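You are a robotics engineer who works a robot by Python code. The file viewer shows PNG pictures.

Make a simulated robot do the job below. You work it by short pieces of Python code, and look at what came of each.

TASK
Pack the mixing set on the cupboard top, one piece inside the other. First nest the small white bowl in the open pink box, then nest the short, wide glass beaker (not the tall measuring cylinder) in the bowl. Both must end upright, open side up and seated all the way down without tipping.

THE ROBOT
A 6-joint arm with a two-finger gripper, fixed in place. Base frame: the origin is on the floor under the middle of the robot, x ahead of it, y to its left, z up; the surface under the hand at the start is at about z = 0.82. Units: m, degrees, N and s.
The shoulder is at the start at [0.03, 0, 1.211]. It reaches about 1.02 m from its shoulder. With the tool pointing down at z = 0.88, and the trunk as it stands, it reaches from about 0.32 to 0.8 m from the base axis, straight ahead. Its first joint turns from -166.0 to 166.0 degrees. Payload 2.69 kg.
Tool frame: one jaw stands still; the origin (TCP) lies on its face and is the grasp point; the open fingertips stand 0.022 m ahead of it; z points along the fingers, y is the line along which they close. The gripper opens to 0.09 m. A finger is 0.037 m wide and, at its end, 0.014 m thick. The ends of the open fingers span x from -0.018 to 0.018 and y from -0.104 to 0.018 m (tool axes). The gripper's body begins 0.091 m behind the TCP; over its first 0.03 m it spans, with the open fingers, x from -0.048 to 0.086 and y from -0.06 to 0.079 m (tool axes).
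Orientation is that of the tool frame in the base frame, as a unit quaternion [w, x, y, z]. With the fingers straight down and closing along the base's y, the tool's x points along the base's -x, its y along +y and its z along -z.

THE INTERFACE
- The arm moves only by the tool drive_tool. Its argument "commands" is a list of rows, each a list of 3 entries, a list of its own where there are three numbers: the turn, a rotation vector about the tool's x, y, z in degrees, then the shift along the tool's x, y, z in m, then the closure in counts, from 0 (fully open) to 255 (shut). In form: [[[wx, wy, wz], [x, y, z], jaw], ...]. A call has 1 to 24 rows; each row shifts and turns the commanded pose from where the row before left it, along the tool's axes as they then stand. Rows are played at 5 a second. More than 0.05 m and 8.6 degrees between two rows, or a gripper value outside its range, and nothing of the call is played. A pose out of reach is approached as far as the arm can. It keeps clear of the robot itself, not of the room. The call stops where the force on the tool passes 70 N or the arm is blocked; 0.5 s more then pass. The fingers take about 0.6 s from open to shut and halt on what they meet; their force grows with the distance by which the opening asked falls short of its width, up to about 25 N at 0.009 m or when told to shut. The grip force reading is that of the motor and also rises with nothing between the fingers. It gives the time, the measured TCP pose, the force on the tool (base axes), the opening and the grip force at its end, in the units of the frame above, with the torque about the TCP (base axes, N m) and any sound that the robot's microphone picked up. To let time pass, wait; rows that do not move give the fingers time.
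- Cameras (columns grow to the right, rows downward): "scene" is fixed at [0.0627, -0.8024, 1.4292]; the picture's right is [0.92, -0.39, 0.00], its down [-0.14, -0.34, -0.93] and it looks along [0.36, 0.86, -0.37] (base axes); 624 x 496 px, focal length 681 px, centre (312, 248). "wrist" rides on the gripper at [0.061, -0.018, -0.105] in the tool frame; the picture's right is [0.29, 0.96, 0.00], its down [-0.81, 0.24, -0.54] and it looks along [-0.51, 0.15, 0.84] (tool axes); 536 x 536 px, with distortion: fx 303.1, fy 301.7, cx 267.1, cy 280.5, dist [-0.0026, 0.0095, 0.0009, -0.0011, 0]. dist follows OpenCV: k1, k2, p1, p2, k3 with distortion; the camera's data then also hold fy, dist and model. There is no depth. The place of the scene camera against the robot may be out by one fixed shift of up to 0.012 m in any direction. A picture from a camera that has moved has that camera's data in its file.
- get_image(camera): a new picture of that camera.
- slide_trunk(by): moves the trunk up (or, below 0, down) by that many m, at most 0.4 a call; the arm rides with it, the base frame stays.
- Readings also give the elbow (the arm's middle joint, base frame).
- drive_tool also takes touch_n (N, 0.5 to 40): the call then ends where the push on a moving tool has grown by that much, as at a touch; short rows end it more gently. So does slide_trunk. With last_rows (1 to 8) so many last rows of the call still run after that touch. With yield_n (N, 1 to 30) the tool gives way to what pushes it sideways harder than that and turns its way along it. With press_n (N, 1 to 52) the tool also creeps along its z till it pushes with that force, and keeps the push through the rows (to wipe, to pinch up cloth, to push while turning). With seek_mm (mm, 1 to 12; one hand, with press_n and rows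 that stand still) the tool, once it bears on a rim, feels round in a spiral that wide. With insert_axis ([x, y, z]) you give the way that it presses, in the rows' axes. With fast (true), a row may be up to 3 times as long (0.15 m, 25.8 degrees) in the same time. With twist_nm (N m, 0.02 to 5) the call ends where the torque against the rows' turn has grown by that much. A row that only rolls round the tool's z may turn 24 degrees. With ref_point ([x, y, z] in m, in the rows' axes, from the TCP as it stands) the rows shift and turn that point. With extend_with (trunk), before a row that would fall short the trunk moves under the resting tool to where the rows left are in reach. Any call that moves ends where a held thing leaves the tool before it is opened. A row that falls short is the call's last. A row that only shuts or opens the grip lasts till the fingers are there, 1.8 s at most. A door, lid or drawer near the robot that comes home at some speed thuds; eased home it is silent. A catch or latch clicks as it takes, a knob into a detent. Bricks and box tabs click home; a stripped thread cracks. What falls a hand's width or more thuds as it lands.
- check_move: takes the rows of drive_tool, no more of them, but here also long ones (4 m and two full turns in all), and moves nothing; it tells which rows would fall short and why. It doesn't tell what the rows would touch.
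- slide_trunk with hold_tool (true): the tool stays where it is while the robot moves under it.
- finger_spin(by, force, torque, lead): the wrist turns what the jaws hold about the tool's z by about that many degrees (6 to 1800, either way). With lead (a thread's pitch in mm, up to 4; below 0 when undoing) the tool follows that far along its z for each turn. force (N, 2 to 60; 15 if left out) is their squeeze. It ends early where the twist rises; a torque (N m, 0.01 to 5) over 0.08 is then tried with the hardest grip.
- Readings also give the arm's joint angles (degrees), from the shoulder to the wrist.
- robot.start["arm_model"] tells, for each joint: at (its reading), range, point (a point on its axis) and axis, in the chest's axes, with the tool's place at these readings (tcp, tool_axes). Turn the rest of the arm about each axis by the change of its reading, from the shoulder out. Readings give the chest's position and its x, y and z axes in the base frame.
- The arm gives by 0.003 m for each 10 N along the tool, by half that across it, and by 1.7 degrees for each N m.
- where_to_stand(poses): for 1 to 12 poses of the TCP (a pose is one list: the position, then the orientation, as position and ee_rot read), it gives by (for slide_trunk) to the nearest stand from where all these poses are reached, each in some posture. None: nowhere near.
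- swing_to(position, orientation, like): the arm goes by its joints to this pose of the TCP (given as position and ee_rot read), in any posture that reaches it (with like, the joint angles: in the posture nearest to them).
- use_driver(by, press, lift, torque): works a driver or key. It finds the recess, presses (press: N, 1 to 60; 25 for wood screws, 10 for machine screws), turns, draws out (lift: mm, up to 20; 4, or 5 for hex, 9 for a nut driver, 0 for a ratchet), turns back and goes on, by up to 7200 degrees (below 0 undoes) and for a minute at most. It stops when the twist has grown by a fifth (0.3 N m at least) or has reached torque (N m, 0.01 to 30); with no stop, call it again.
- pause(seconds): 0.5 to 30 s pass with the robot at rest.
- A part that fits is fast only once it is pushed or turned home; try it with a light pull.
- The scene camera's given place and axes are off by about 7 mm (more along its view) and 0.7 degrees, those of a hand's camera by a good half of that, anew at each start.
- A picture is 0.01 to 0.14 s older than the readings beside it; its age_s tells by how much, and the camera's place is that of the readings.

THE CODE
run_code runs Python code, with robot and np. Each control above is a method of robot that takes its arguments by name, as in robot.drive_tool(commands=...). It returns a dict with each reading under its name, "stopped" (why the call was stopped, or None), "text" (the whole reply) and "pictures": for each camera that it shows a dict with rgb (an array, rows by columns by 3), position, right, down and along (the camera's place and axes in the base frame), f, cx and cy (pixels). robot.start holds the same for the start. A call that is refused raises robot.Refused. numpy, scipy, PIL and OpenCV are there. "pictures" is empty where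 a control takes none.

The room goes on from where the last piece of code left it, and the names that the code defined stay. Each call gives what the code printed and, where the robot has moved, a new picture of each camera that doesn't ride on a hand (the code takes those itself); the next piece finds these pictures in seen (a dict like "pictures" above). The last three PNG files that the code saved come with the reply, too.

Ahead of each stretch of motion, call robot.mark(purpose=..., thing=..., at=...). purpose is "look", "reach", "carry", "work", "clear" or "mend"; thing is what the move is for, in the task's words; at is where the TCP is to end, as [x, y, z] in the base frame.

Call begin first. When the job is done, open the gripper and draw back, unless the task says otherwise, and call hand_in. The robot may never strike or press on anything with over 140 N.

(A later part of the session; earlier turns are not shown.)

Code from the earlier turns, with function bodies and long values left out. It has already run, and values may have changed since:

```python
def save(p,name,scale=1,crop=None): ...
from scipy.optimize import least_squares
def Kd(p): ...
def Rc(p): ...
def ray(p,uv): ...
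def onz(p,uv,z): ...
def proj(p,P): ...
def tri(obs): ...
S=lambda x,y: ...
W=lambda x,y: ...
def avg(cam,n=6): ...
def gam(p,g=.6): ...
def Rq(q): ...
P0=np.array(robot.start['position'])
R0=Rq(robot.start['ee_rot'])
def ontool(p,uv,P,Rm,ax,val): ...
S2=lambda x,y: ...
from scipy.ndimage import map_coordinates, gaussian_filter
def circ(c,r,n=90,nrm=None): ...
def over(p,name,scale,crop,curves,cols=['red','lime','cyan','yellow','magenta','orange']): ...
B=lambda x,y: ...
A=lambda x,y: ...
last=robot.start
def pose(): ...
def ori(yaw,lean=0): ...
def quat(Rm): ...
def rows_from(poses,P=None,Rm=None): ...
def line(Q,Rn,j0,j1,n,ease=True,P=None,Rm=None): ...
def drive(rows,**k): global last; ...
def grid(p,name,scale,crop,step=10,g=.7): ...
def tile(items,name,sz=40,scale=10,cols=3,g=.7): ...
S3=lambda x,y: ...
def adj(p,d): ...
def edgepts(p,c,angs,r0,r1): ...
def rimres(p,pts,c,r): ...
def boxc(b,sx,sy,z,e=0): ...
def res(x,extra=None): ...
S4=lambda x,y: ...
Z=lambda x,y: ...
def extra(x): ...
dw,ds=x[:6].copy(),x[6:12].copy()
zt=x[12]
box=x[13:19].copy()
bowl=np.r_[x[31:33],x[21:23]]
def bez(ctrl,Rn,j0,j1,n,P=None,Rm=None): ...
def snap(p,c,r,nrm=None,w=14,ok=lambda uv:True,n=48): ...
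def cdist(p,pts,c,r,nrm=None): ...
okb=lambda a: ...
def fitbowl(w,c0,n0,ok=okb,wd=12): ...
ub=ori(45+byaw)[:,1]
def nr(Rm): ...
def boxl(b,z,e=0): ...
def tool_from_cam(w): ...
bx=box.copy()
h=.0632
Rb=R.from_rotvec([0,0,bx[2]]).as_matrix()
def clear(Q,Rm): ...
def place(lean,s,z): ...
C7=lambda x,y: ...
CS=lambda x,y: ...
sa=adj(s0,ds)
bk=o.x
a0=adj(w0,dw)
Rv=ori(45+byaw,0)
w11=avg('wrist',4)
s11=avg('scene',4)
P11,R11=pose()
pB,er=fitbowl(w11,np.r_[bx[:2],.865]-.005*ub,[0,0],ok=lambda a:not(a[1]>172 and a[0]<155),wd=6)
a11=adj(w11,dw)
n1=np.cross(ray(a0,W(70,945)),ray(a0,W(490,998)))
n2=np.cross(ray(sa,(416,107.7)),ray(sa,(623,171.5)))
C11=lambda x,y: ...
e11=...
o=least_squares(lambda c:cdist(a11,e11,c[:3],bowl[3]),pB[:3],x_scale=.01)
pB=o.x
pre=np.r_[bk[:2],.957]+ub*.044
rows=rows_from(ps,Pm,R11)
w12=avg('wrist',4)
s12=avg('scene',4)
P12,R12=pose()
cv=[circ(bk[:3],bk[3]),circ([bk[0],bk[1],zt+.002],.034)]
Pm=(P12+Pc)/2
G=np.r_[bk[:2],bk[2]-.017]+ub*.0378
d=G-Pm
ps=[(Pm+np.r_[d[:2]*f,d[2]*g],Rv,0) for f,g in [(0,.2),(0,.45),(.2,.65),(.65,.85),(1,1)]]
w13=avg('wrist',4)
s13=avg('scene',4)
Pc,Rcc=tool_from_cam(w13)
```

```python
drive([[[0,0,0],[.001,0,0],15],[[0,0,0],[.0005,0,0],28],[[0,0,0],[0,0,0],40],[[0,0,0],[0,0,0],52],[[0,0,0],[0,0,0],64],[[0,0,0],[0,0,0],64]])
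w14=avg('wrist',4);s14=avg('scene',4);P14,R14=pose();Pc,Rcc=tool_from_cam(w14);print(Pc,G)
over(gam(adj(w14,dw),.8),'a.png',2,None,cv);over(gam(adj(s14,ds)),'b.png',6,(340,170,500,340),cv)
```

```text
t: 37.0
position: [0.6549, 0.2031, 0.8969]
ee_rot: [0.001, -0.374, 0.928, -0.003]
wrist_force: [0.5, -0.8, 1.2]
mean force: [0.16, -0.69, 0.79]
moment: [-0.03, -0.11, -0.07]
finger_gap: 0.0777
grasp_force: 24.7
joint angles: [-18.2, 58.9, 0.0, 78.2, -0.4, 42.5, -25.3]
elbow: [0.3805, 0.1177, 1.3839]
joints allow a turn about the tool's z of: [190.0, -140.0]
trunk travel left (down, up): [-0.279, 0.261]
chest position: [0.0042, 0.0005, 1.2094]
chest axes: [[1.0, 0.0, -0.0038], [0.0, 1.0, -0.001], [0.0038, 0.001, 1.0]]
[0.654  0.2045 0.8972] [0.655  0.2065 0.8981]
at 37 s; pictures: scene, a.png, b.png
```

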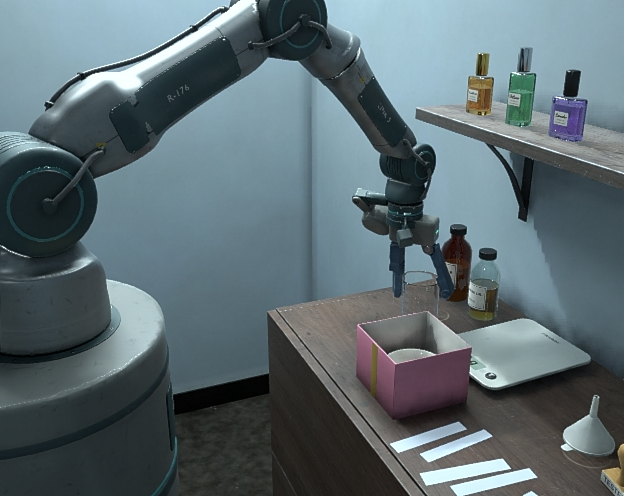

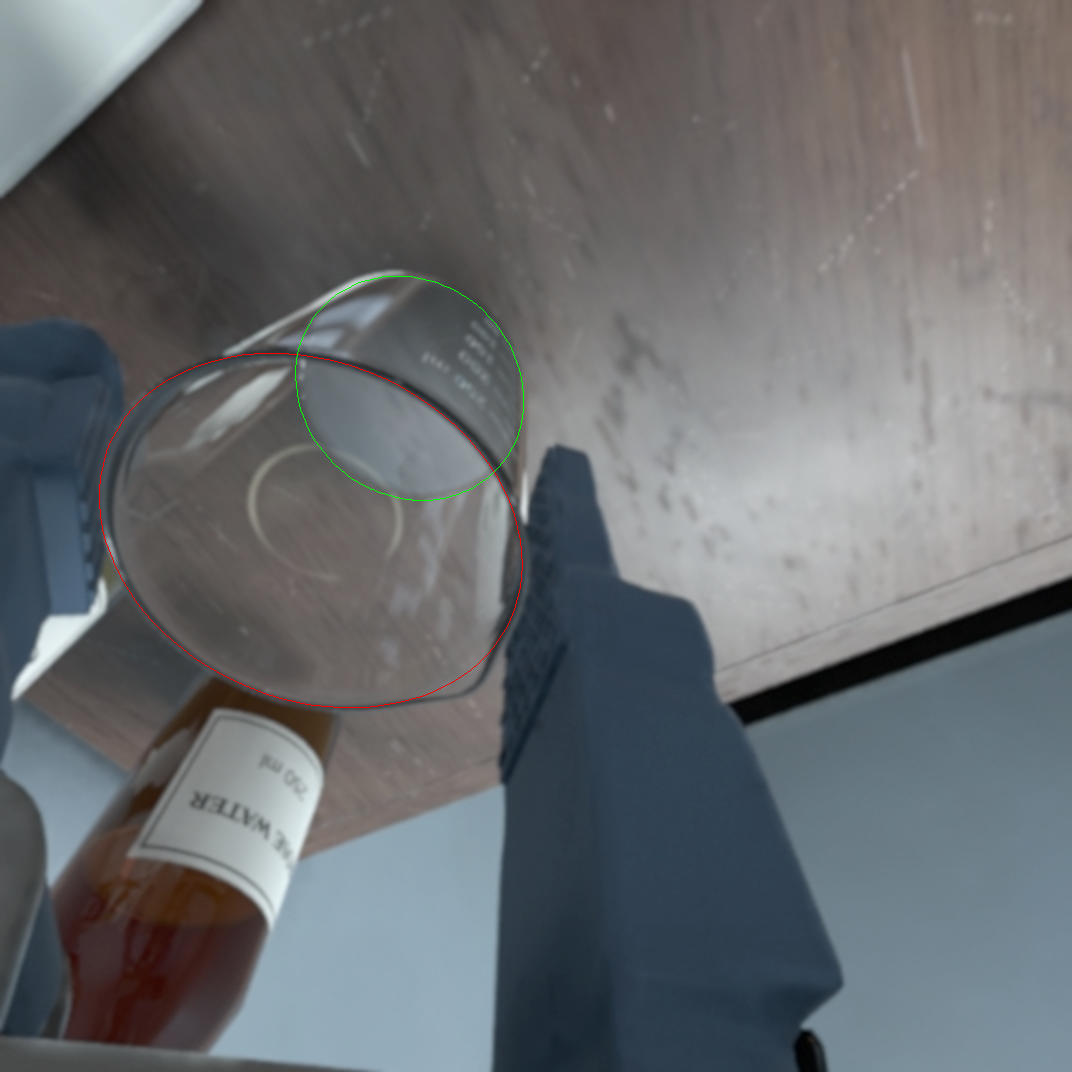

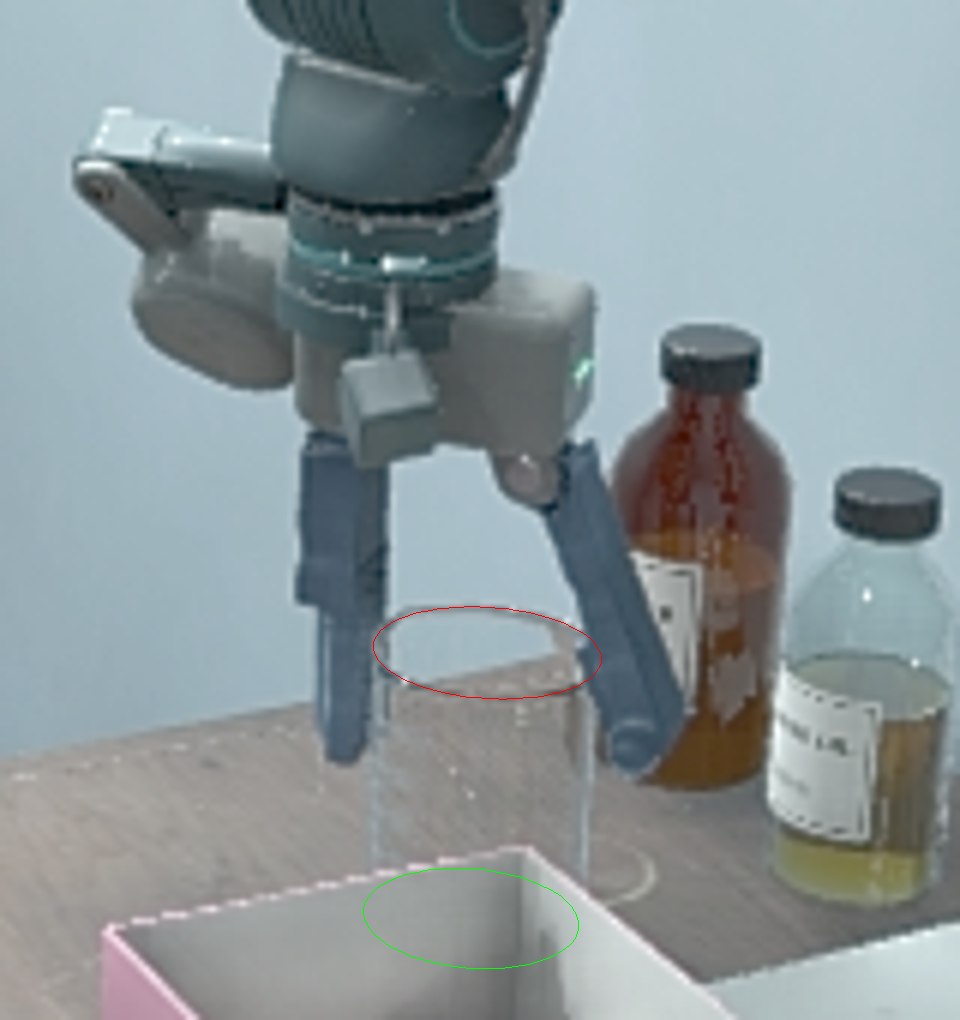

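```python
Pm=(P14+Pc)/2
Q=np.r_[pB[:2],1.018]+ub*.0365
robot.mark(purpose='carry',thing='short, wide glass beaker',at=Q.tolist())
g0=last['finger_gap']
Pl=Pm+[-.001,0,.02]
drive(rows_from(line(Pl,R14,70,70,4,P=Pm,Rm=R14),Pm,R14))
if abs(last['finger_gap']-g0)<.0008 and last['grasp_force']>20 and not last['stopped']:
    ps=bez([Pl+[-.01,0,.11],Pl+[-.05,-.04,.14],Q+[.01,.03,.04],Q],Rv,70,70,18,P=Pl,Rm=R14)
    for q in ps: print(q[0]-ub*.036-[0,0,.077])
    drive(rows_from(ps,Pl,R14))
w15=avg('wrist',4);s15=avg('scene',4);P15,R15=pose();Pc,Rcc=tool_from_cam(w15);print(Pc,Q)
cv=[circ(pB[:3],bowl[3]),boxl(bx,bx[5])]
over(gam(adj(w15,dw),.8),'a.png',2,None,cv);over(gam(adj(s15,ds)),'b.png',5,(330,170,500,390),cv)
```

```text
t: 38.1
position: [0.6533, 0.2064, 0.9189]
ee_rot: [0.001, -0.373, 0.928, -0.001]
wrist_force: [0.4, -0.3, -1.1]
moment: [0.05, 0.02, 0.01]
finger_gap: 0.0777
grasp_force: 24.3
joint angles: [-18.3, 56.8, 0.0, 78.9, -0.1, 44.1, -25.3]
elbow: [0.3724, 0.114, 1.3987]
joints allow a turn about the tool's z of: [190.0, -140.0]
trunk travel left (down, up): [-0.279, 0.261]
chest position: [0.0042, 0.0007, 1.2093]
chest axes: [[1.0, 0.0, -0.0038], [0.0, 1.0, -0.0011], [0.0038, 0.0011, 1.0]]
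[0.6782 0.1778 0.8428]
[0.6773 0.1777 0.8505]
[0.6757 0.1771 0.8627]
[0.6729 0.1755 0.8784]
[0.6683 0.1718 0.8967]
[0.6612 0.1649 0.916 ]
[0.6514 0.1534 0.9342]
[0.6393 0.1374 0.9489]
[0.6261 0.1181 0.9592]
[0.6129 0.0972 0.9652]
[0.6002 0.0758 0.9678]
[0.5887 0.0552 0.9676]
[0.5786 0.0361 0.965 ]
[0.5702 0.0194 0.9605]
[0.5639 0.0059 0.9546]
[ 0.5597 -0.0037  0.9483]
[ 0.5576 -0.0092  0.9431]
[ 0.5571 -0.0109  0.941 ]
t: 42.8
position: [0.5312, 0.0165, 1.0174]
ee_rot: [-0.002, -0.373, 0.928, 0.003]
wrist_force: [-0.2, 0.3, -0.6]
moment: [0.05, -0.01, 0.0]
finger_gap: 0.0777
grasp_force: 23.4
joint angles: [-1.8, 31.4, 0.0, 112.3, 0.4, 36.5, -42.2]
elbow: [0.2748, 0.0069, 1.5338]
joints allow a turn about the tool's z of: [210.0, -130.0]
trunk travel left (down, up): [-0.279, 0.261]
chest position: [0.0039, 0.001, 1.2107]
chest axes: [[1.0, 0.0, -0.0031], [0.0, 1.0, -0.0001], [0.0031, 0.0001, 1.0]]
[0.5312 0.0165 1.0179] [0.5321 0.0151 1.018 ]
at 43 s; pictures: scene, a.png, b.png
```

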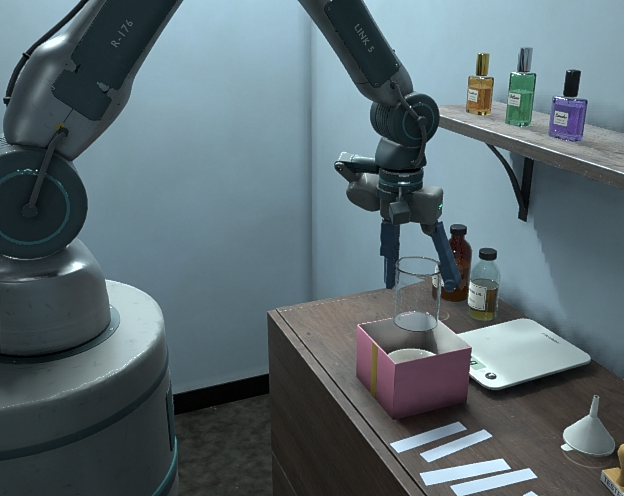

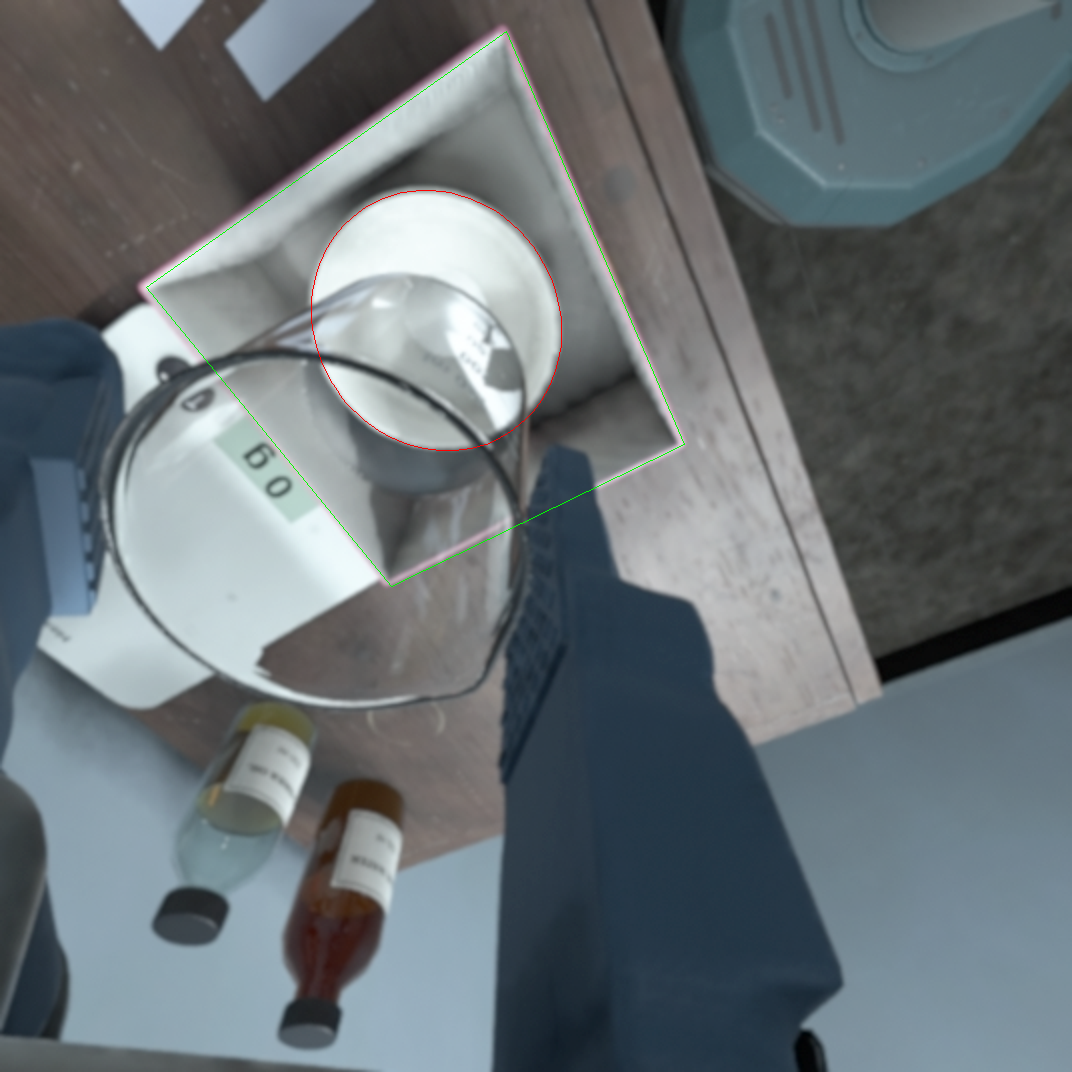

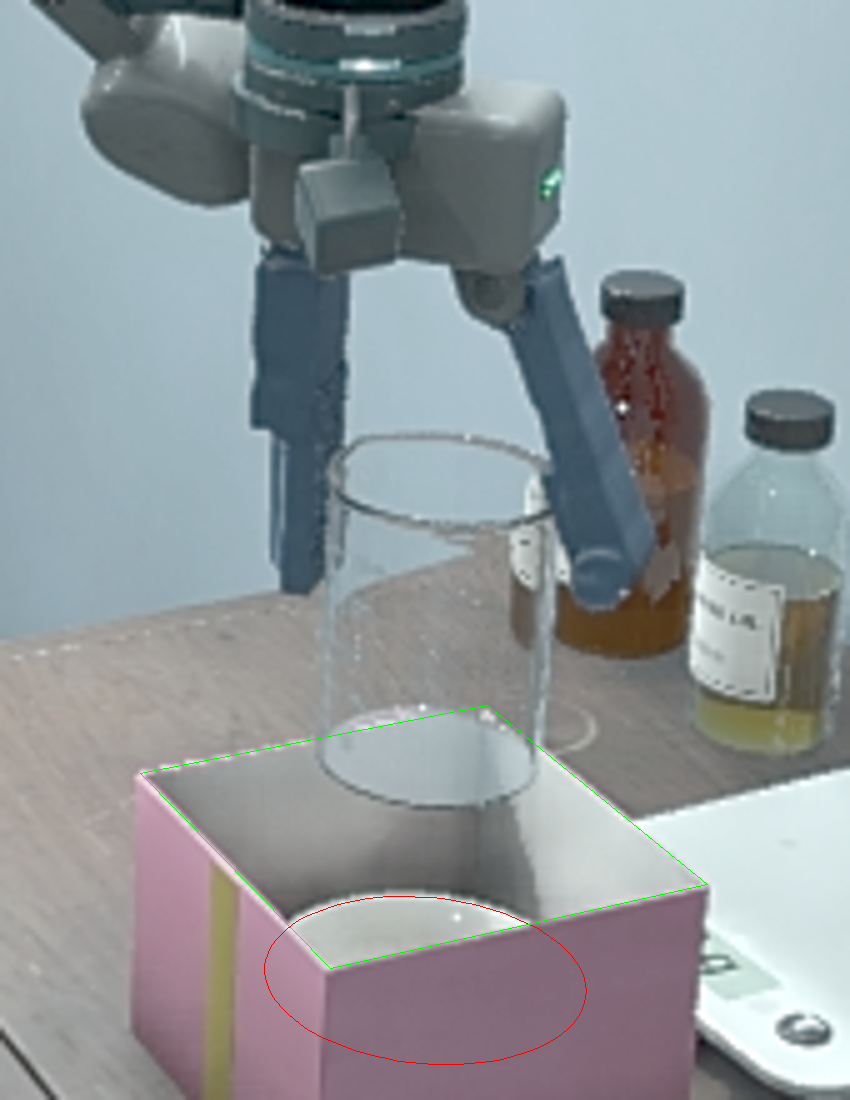

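```python
a15=adj(w15,dw);sa15=adj(s15,ds)
def ridge(p,c,r,nrm=None,w=6,ok=lambda uv:True,n=72):
    C=circ(c,r,n+1,nrm)[:-1];uv=proj(p,C);t=np.roll(uv,-1,0)-np.roll(uv,1,0);nn=np.c_[t[:,1],-t[:,0]];nn/=np.linalg.norm(nn,axis=1)[:,None]
    g=gaussian_filter(p['rgb'].astype(float)[...,0],.6);out=[]
    for a,b in zip(uv,nn):
        if not ok(a): continue
        s=np.arange(-w,w,.1);v=map_coordinates(g,[a[1]+s*b[1],a[0]+s*b[0]],order=3);out.append(a+s[np.argmin(v)]*b)
    return np.array(out)
for w in (w12,w13,w14,w15):
    a=adj(w,dw);Pt,Rt=tool_from_cam(w);c=np.r_[bk[:3] if w is not w15 else Pt+Rt@[-.001,-.0365,-.018],0,0]
    spx=proj(a,c[:3]+[-.006,.038,0])[0];rad=np.linalg.norm(spx-proj(a,c[:3]+[.012,.034,0])[0])
    for ww in (9,4):
        e=ridge(a,c[:3],.035,c[3:],w=ww,ok=lambda q:np.linalg.norm(q-spx)>rad)
        o=least_squares(lambda c:cdist(a,e,c[:3],.0348,c[3:]),c,x_scale=.01,loss='cauchy');c=o.x
    print(c,np.abs(o.fun).mean().round(2),Rt.T@(c[:3]-Pt))
ct15=c
cv=[circ(c[:3],.0348),circ(c[:3]-[0,0,.091],.034),circ(c[:3]-[0,0,.094],.032)]
over(gam(a15,.9),'a.png',4,(40,80,300,370),cv);over(gam(sa15),'b.png',10,(380,245,470,340),cv);save(gam(w15,1),'c.png',7,(140,85,290,255))
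```

```text
[ 0.6824  0.1799  0.9106  0.0343 -0.0814] 0.39 [-0.0016 -0.0444  0.0454]
[0.679  0.1776 0.9189 0.0922 0.0277] 1.26 [ 0.0017 -0.0354 -0.0212]
[ 0.6774  0.1789  0.9217 -0.051   0.0157] 1.81 [ 0.0008 -0.0347 -0.0244]
[ 0.5577 -0.0082  1.0353  0.0296 -0.0163] 1.98 [-0.0021 -0.036  -0.0177]
at 43 s; pictures: a.png, b.png, c.png
```

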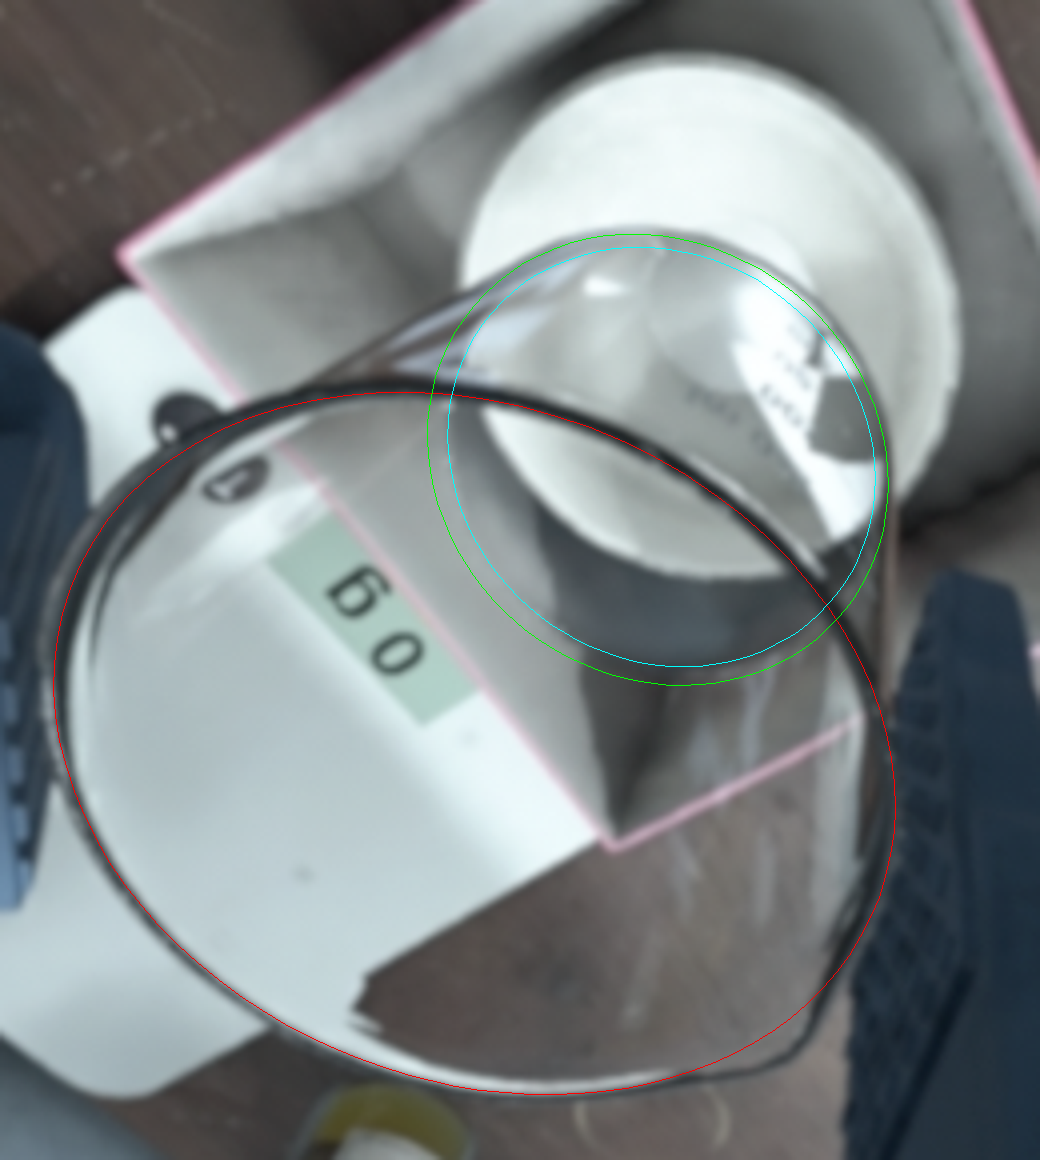

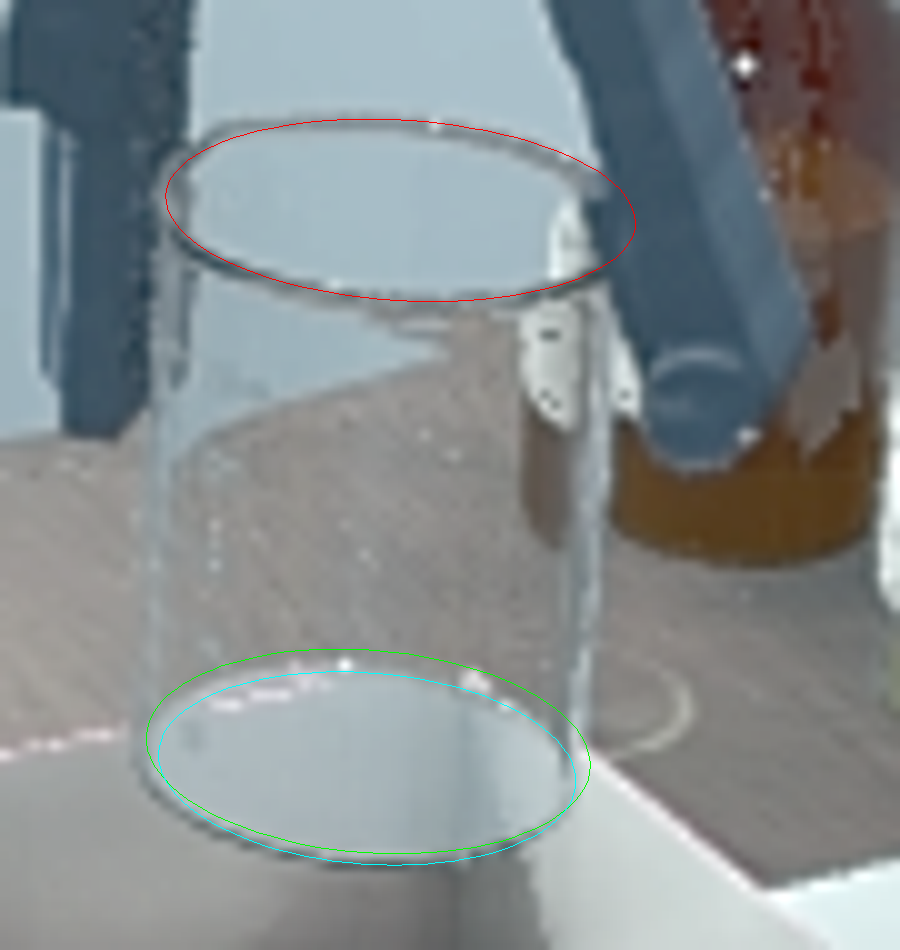

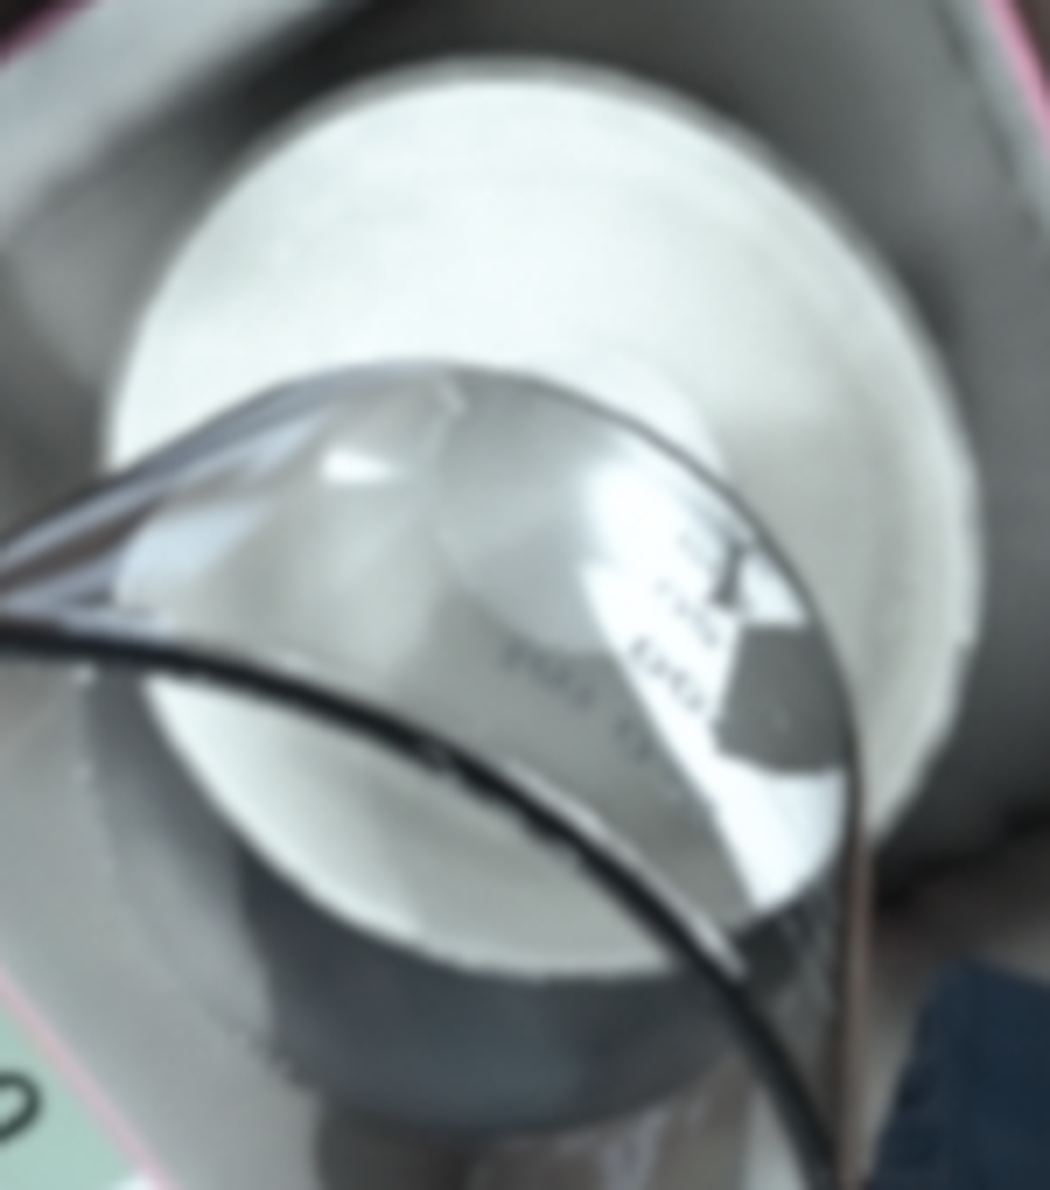

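```python
C15=lambda x,y:(140+x/7-.5,85+y/7-.5)
kb=[C15(*q) for q in [(330,368),(420,356),(520,369),(620,410),(720,484),(800,585),(848,690),(862,790),(85,760),(140,900),(260,1055),(480,1137),(640,1112)]]
z0=ct15[2]-.092
o=least_squares(lambda c:cdist(a15,kb,[c[0],c[1],z0],c[2]),[.557,-.009,.034],x_scale=.01);print('base',o.x,o.fun.round(1))
o2=least_squares(lambda c:cdist(a15,kb[:8],[c[0],c[1],z0],.034),[.557,-.009],x_scale=.01);print('base',o2.x,o2.fun.round(1))
base=np.r_[(o.x[:2]+o2.x)/2,z0];kbt=Rcc.T@(base-Pc);print(kbt)
eb=[C15(*q) for q in [(500,57),(350,88),(230,165),(140,290),(104,440),(650,85),(800,185),(915,330),(980,520),(965,680),(900,812),(580,980),(400,950),(240,825)]]
o=least_squares(lambda c:cdist(a15,eb,c,bowl[3]),pB[:3],x_scale=.01);print('bowl',o.x,o.fun.round(1))
off=o.x[:2]-base[:2];print('offset',off)
if np.linalg.norm(off)<.006:
    Q=np.r_[Pc[:2]+off,.928]
    robot.mark(purpose='carry',thing='short, wide glass beaker',at=[Q[0],Q[1],.914])
    drive(rows_from(line(Q,Rcc,70,70,11,P=Pc,Rm=Rcc),Pc,Rcc))
    w16=avg('wrist',4);s16=avg('scene',4);P16,R16=pose();Pc,Rcc=tool_from_cam(w16);print(Pc,Q)
    cv=[circ(pB[:3],bowl[3]),boxl(bx,bx[5]),circ(Pc+Rcc@kbt,.034)]
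    over(gam(adj(w16,dw),.8),'a.png',2,None,cv);over(gam(adj(s16,ds)),'b.png',5,(330,210,500,430),cv[1:2]);save(gam(w16,.9),'c.png',5,(75,85,295,315))
```

```text
base [ 0.5555 -0.009   0.033 ] [-0.8 -0.7 -0.3  0.3  0.7  0.8  0.1 -0.2  0.5  1.5 -0.6 -0.8 -0.4]
base [ 0.5567 -0.0089] [ 0.2 -0.2 -0.2  0.   0.3  0.3 -0.2 -0.2]
[-0.0005 -0.0361  0.0744]
bowl [ 0.5578 -0.0124  0.8657] [-0.6 -0.2 -0.1  0.1  0.7 -0.5  0.9  0.8 -0.4 -0.3  0.2  0.  -0.9  0.6]
offset [ 0.0017 -0.0035]
t: 45.3
position: [0.533, 0.0124, 0.9287]
ee_rot: [-0.002, -0.373, 0.928, 0.003]
wrist_force: [0.1, 0.0, -0.9]
moment: [0.01, 0.02, -0.04]
finger_gap: 0.0777
grasp_force: 24.2
joint angles: [-1.3, 41.6, 0.0, 112.2, 0.5, 26.3, -43.0]
elbow: [0.3279, 0.0053, 1.4882]
joints allow a turn about the tool's z of: [210.0, -130.0]
trunk travel left (down, up): [-0.279, 0.261]
chest position: [0.0042, 0.001, 1.2107]
chest axes: [[1.0, 0.0, -0.0034], [0.0, 1.0, -0.0001], [0.0034, 0.0001, 1.0]]
[0.5325 0.0106 0.9289] [0.5329 0.013  0.928 ]
at 45 s; pictures: scene, a.png, b.png, c.png
```

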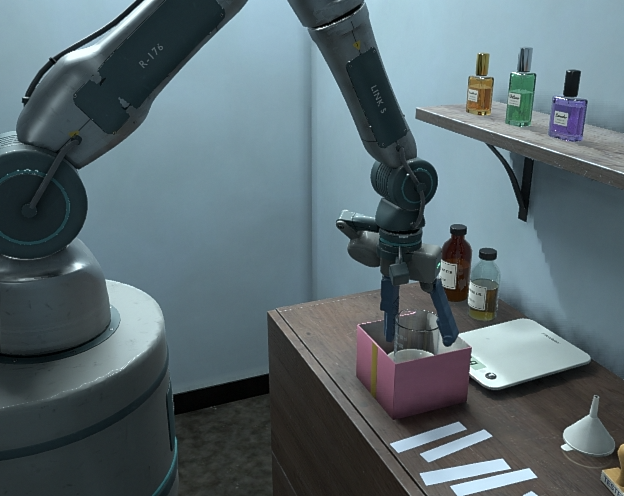

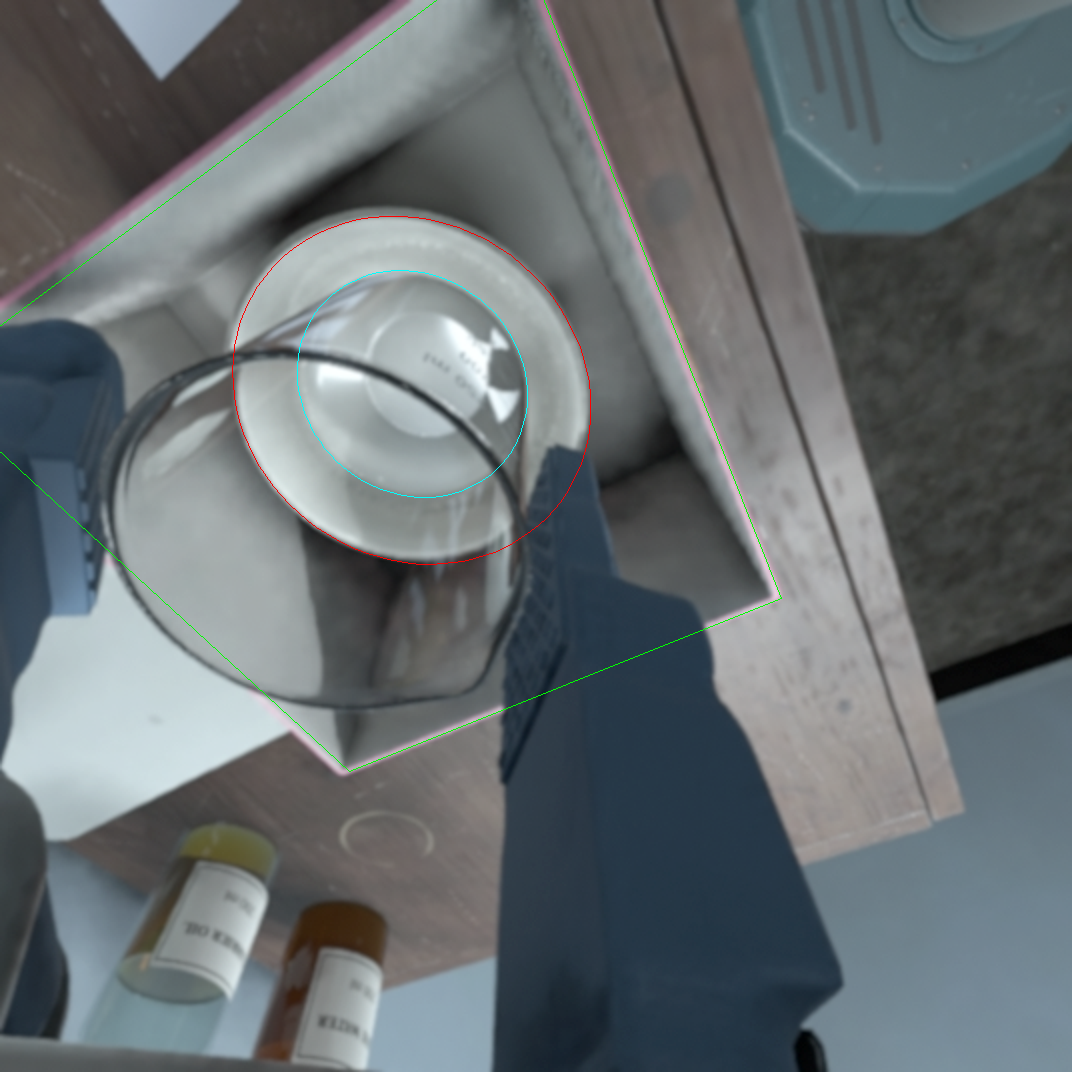

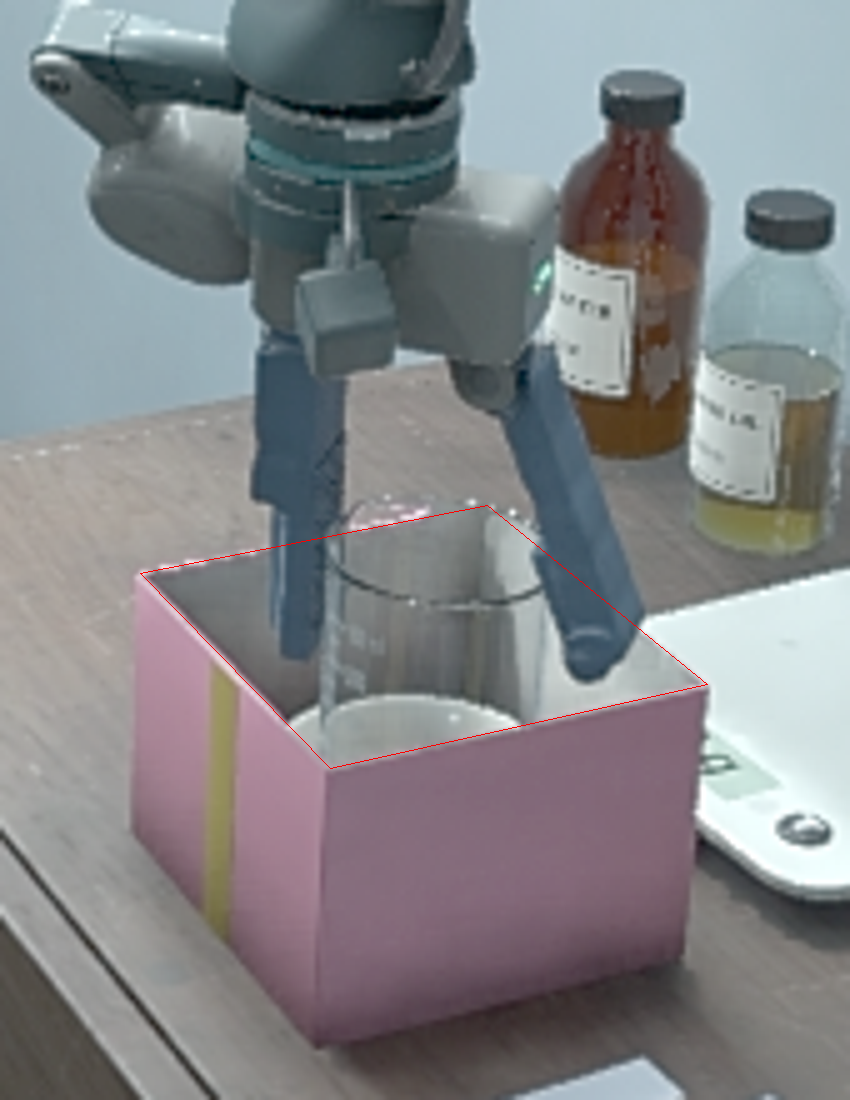

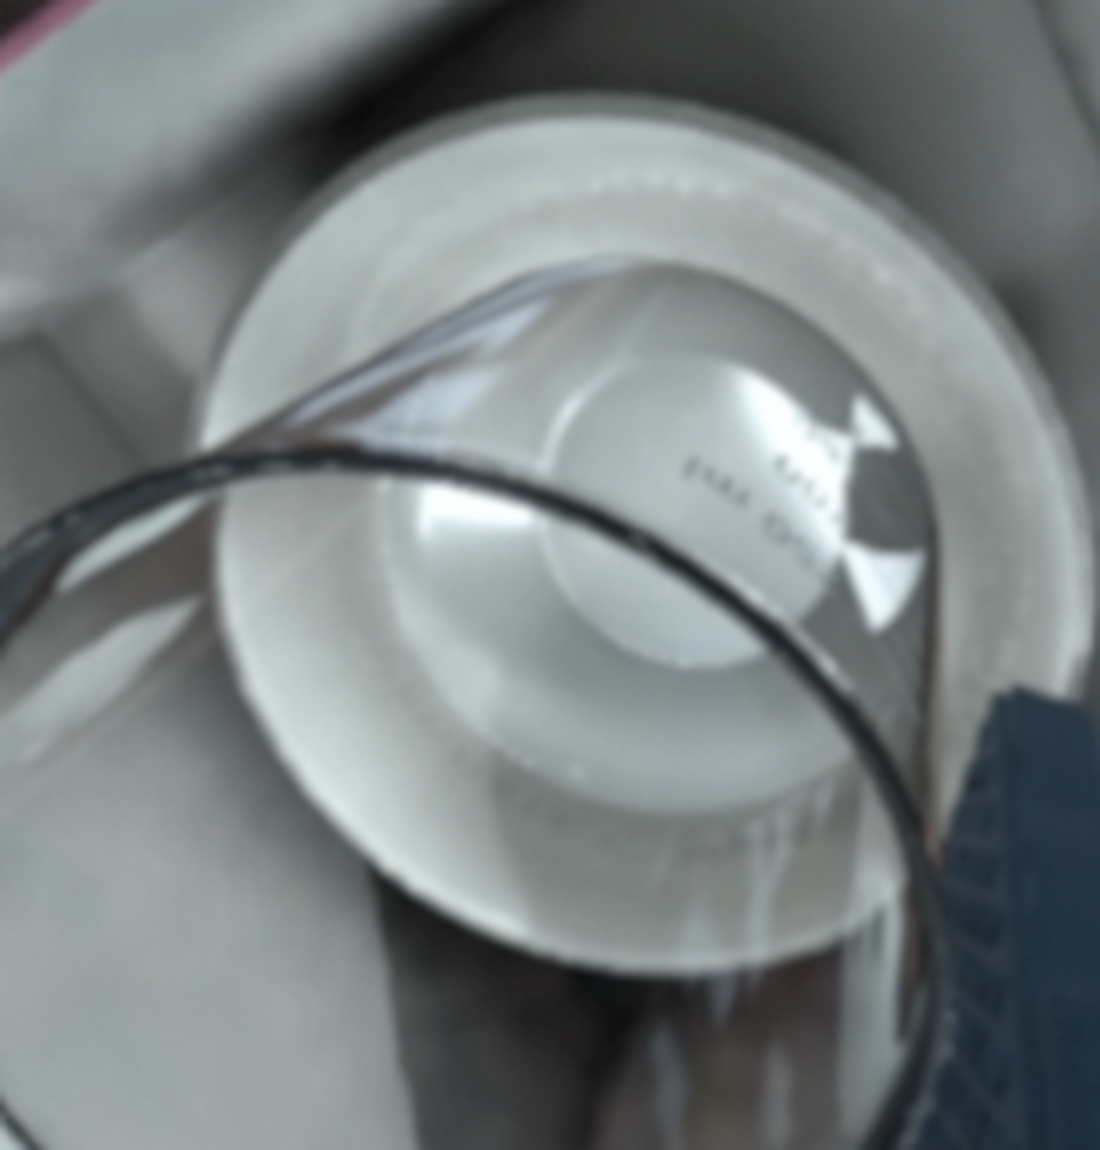

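```python
a16=adj(w16,dw);C16=lambda x,y:(75+x/5-.5,85+y/5-.5)
eb=[C16(*q) for q in [(590,91),(450,112),(320,190),(230,315),(197,430),(740,118),(880,200),(1000,330),(1075,480),(1093,600),(1085,680)]]
eb2=[C16(*q) for q in [(380,872),(500,945),(660,977),(800,955)]]
for E in (eb,eb+eb2):
    o=least_squares(lambda c:cdist(a16,E,c,bowl[3]),pB[:3],x_scale=.01);print('bowl',o.x,o.fun.round(1));bw=o.x
ef=[C16(*q) for q in [(537,510),(560,595),(620,650),(700,669),(790,630),(838,550),(760,375),(680,350),(600,378),(555,430)]]
o=least_squares(lambda c:cdist(a16,ef,[c[0],c[1],bw[2]-.036],c[2]),[.557,-.01,.02],x_scale=.01);print('floor',o.x,o.fun.round(1))
kb=[C16(*q) for q in [(560,259),(630,252),(720,270),(810,322),(885,405),(930,500),(940,570)]]
kb2=[C16(*q) for q in [(380,520),(410,650),(490,755),(580,803),(680,817),(780,798),(850,757)]]
z0=(Pc+Rcc@kbt)[2];print(Pc+Rcc@kbt)
o=least_squares(lambda c:cdist(a16,kb+kb2,[c[0],c[1],z0],c[2]),[.557,-.009,.034],x_scale=.01);print('base',o.x,o.fun.round(1))
print('moving jaw clearance',h-np.abs((np.array([Pc+Rcc@[sx*.0195,-.092,0] for sx in (-1,1)])-np.r_[bx[:2],0])@Rb)[:,:2].max(1))
```

```text
bowl [ 0.558  -0.0134  0.8648] [-0.9 -1.2 -0.4  0.6  1.  -0.4  1.3  2.   0.4 -0.8 -1.4]
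bowl [ 0.558  -0.0135  0.8651] [-1.  -1.2 -0.3  0.8  1.3 -0.5  1.2  1.9  0.3 -0.8 -1.3 -0.5 -1.1 -0.1
  1.5]
floor [ 0.5583 -0.0136  0.0207] [ 0.8 -0.9 -1.1 -0.6  1.1  0.8 -0.9 -1.1  0.5  1.2]
[ 0.5574 -0.0149  0.8543]
base [ 0.5576 -0.0149  0.0336] [-0.9 -0.8 -0.4  0.5  0.9  0.2 -0.2  2.   0.5 -1.2 -1.  -0.1  0.2  0.2]
moving jaw clearance [0.0055 0.0017]
at 45 s; pictures: none, as the robot has not moved
```

```python
off=np.array([.0005,.0014,0])
ps=[(Pc+off*min(1,d/.004)-[0,0,d],Rcc,70) for d in (.004,.008,.0105,.0125,.014,.0155,.017,.0185,.02,.0215,.023)]
drive(rows_from(ps,Pc,Rcc),touch_n=2.5)
w17=avg('wrist',4);s17=avg('scene',4);P17,R17=pose();Pc,Rcc=tool_from_cam(w17);print(Pc)
save(gam(w17,.8),'a.png',2);over(gam(adj(s17,ds)),'b.png',5,(330,210,500,430),[boxl(box,box[5])]);save(gam(w17,.9),'c.png',5,(75,85,295,315))
```

```text
t: 46.8
position: [0.533, 0.0133, 0.9163]
ee_rot: [-0.001, -0.372, 0.928, 0.002]
wrist_force: [-0.4, 0.2, 1.3]
moment: [-0.01, -0.01, 0.01]
finger_gap: 0.0777
grasp_force: 24.1
joint angles: [-1.5, 43.1, 0.0, 111.9, 0.4, 25.1, -42.6]
elbow: [0.3357, 0.0103, 1.4785]
joints allow a turn about the tool's z of: [210.0, -130.0]
trunk travel left (down, up): [-0.279, 0.261]
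chest position: [0.0038, 0.001, 1.2108]
chest axes: [[1.0, 0.0, -0.0031], [0.0, 1.0, -0.0001], [0.0031, 0.0001, 1.0]]
stopped in row 5: the force on the tool changed by as much as was asked; the commanded pose now lies on the row's line, as far along as the tool got
[0.5336 0.0127 0.9177]
at 47 s; pictures: scene, a.png, b.png, c.png
```

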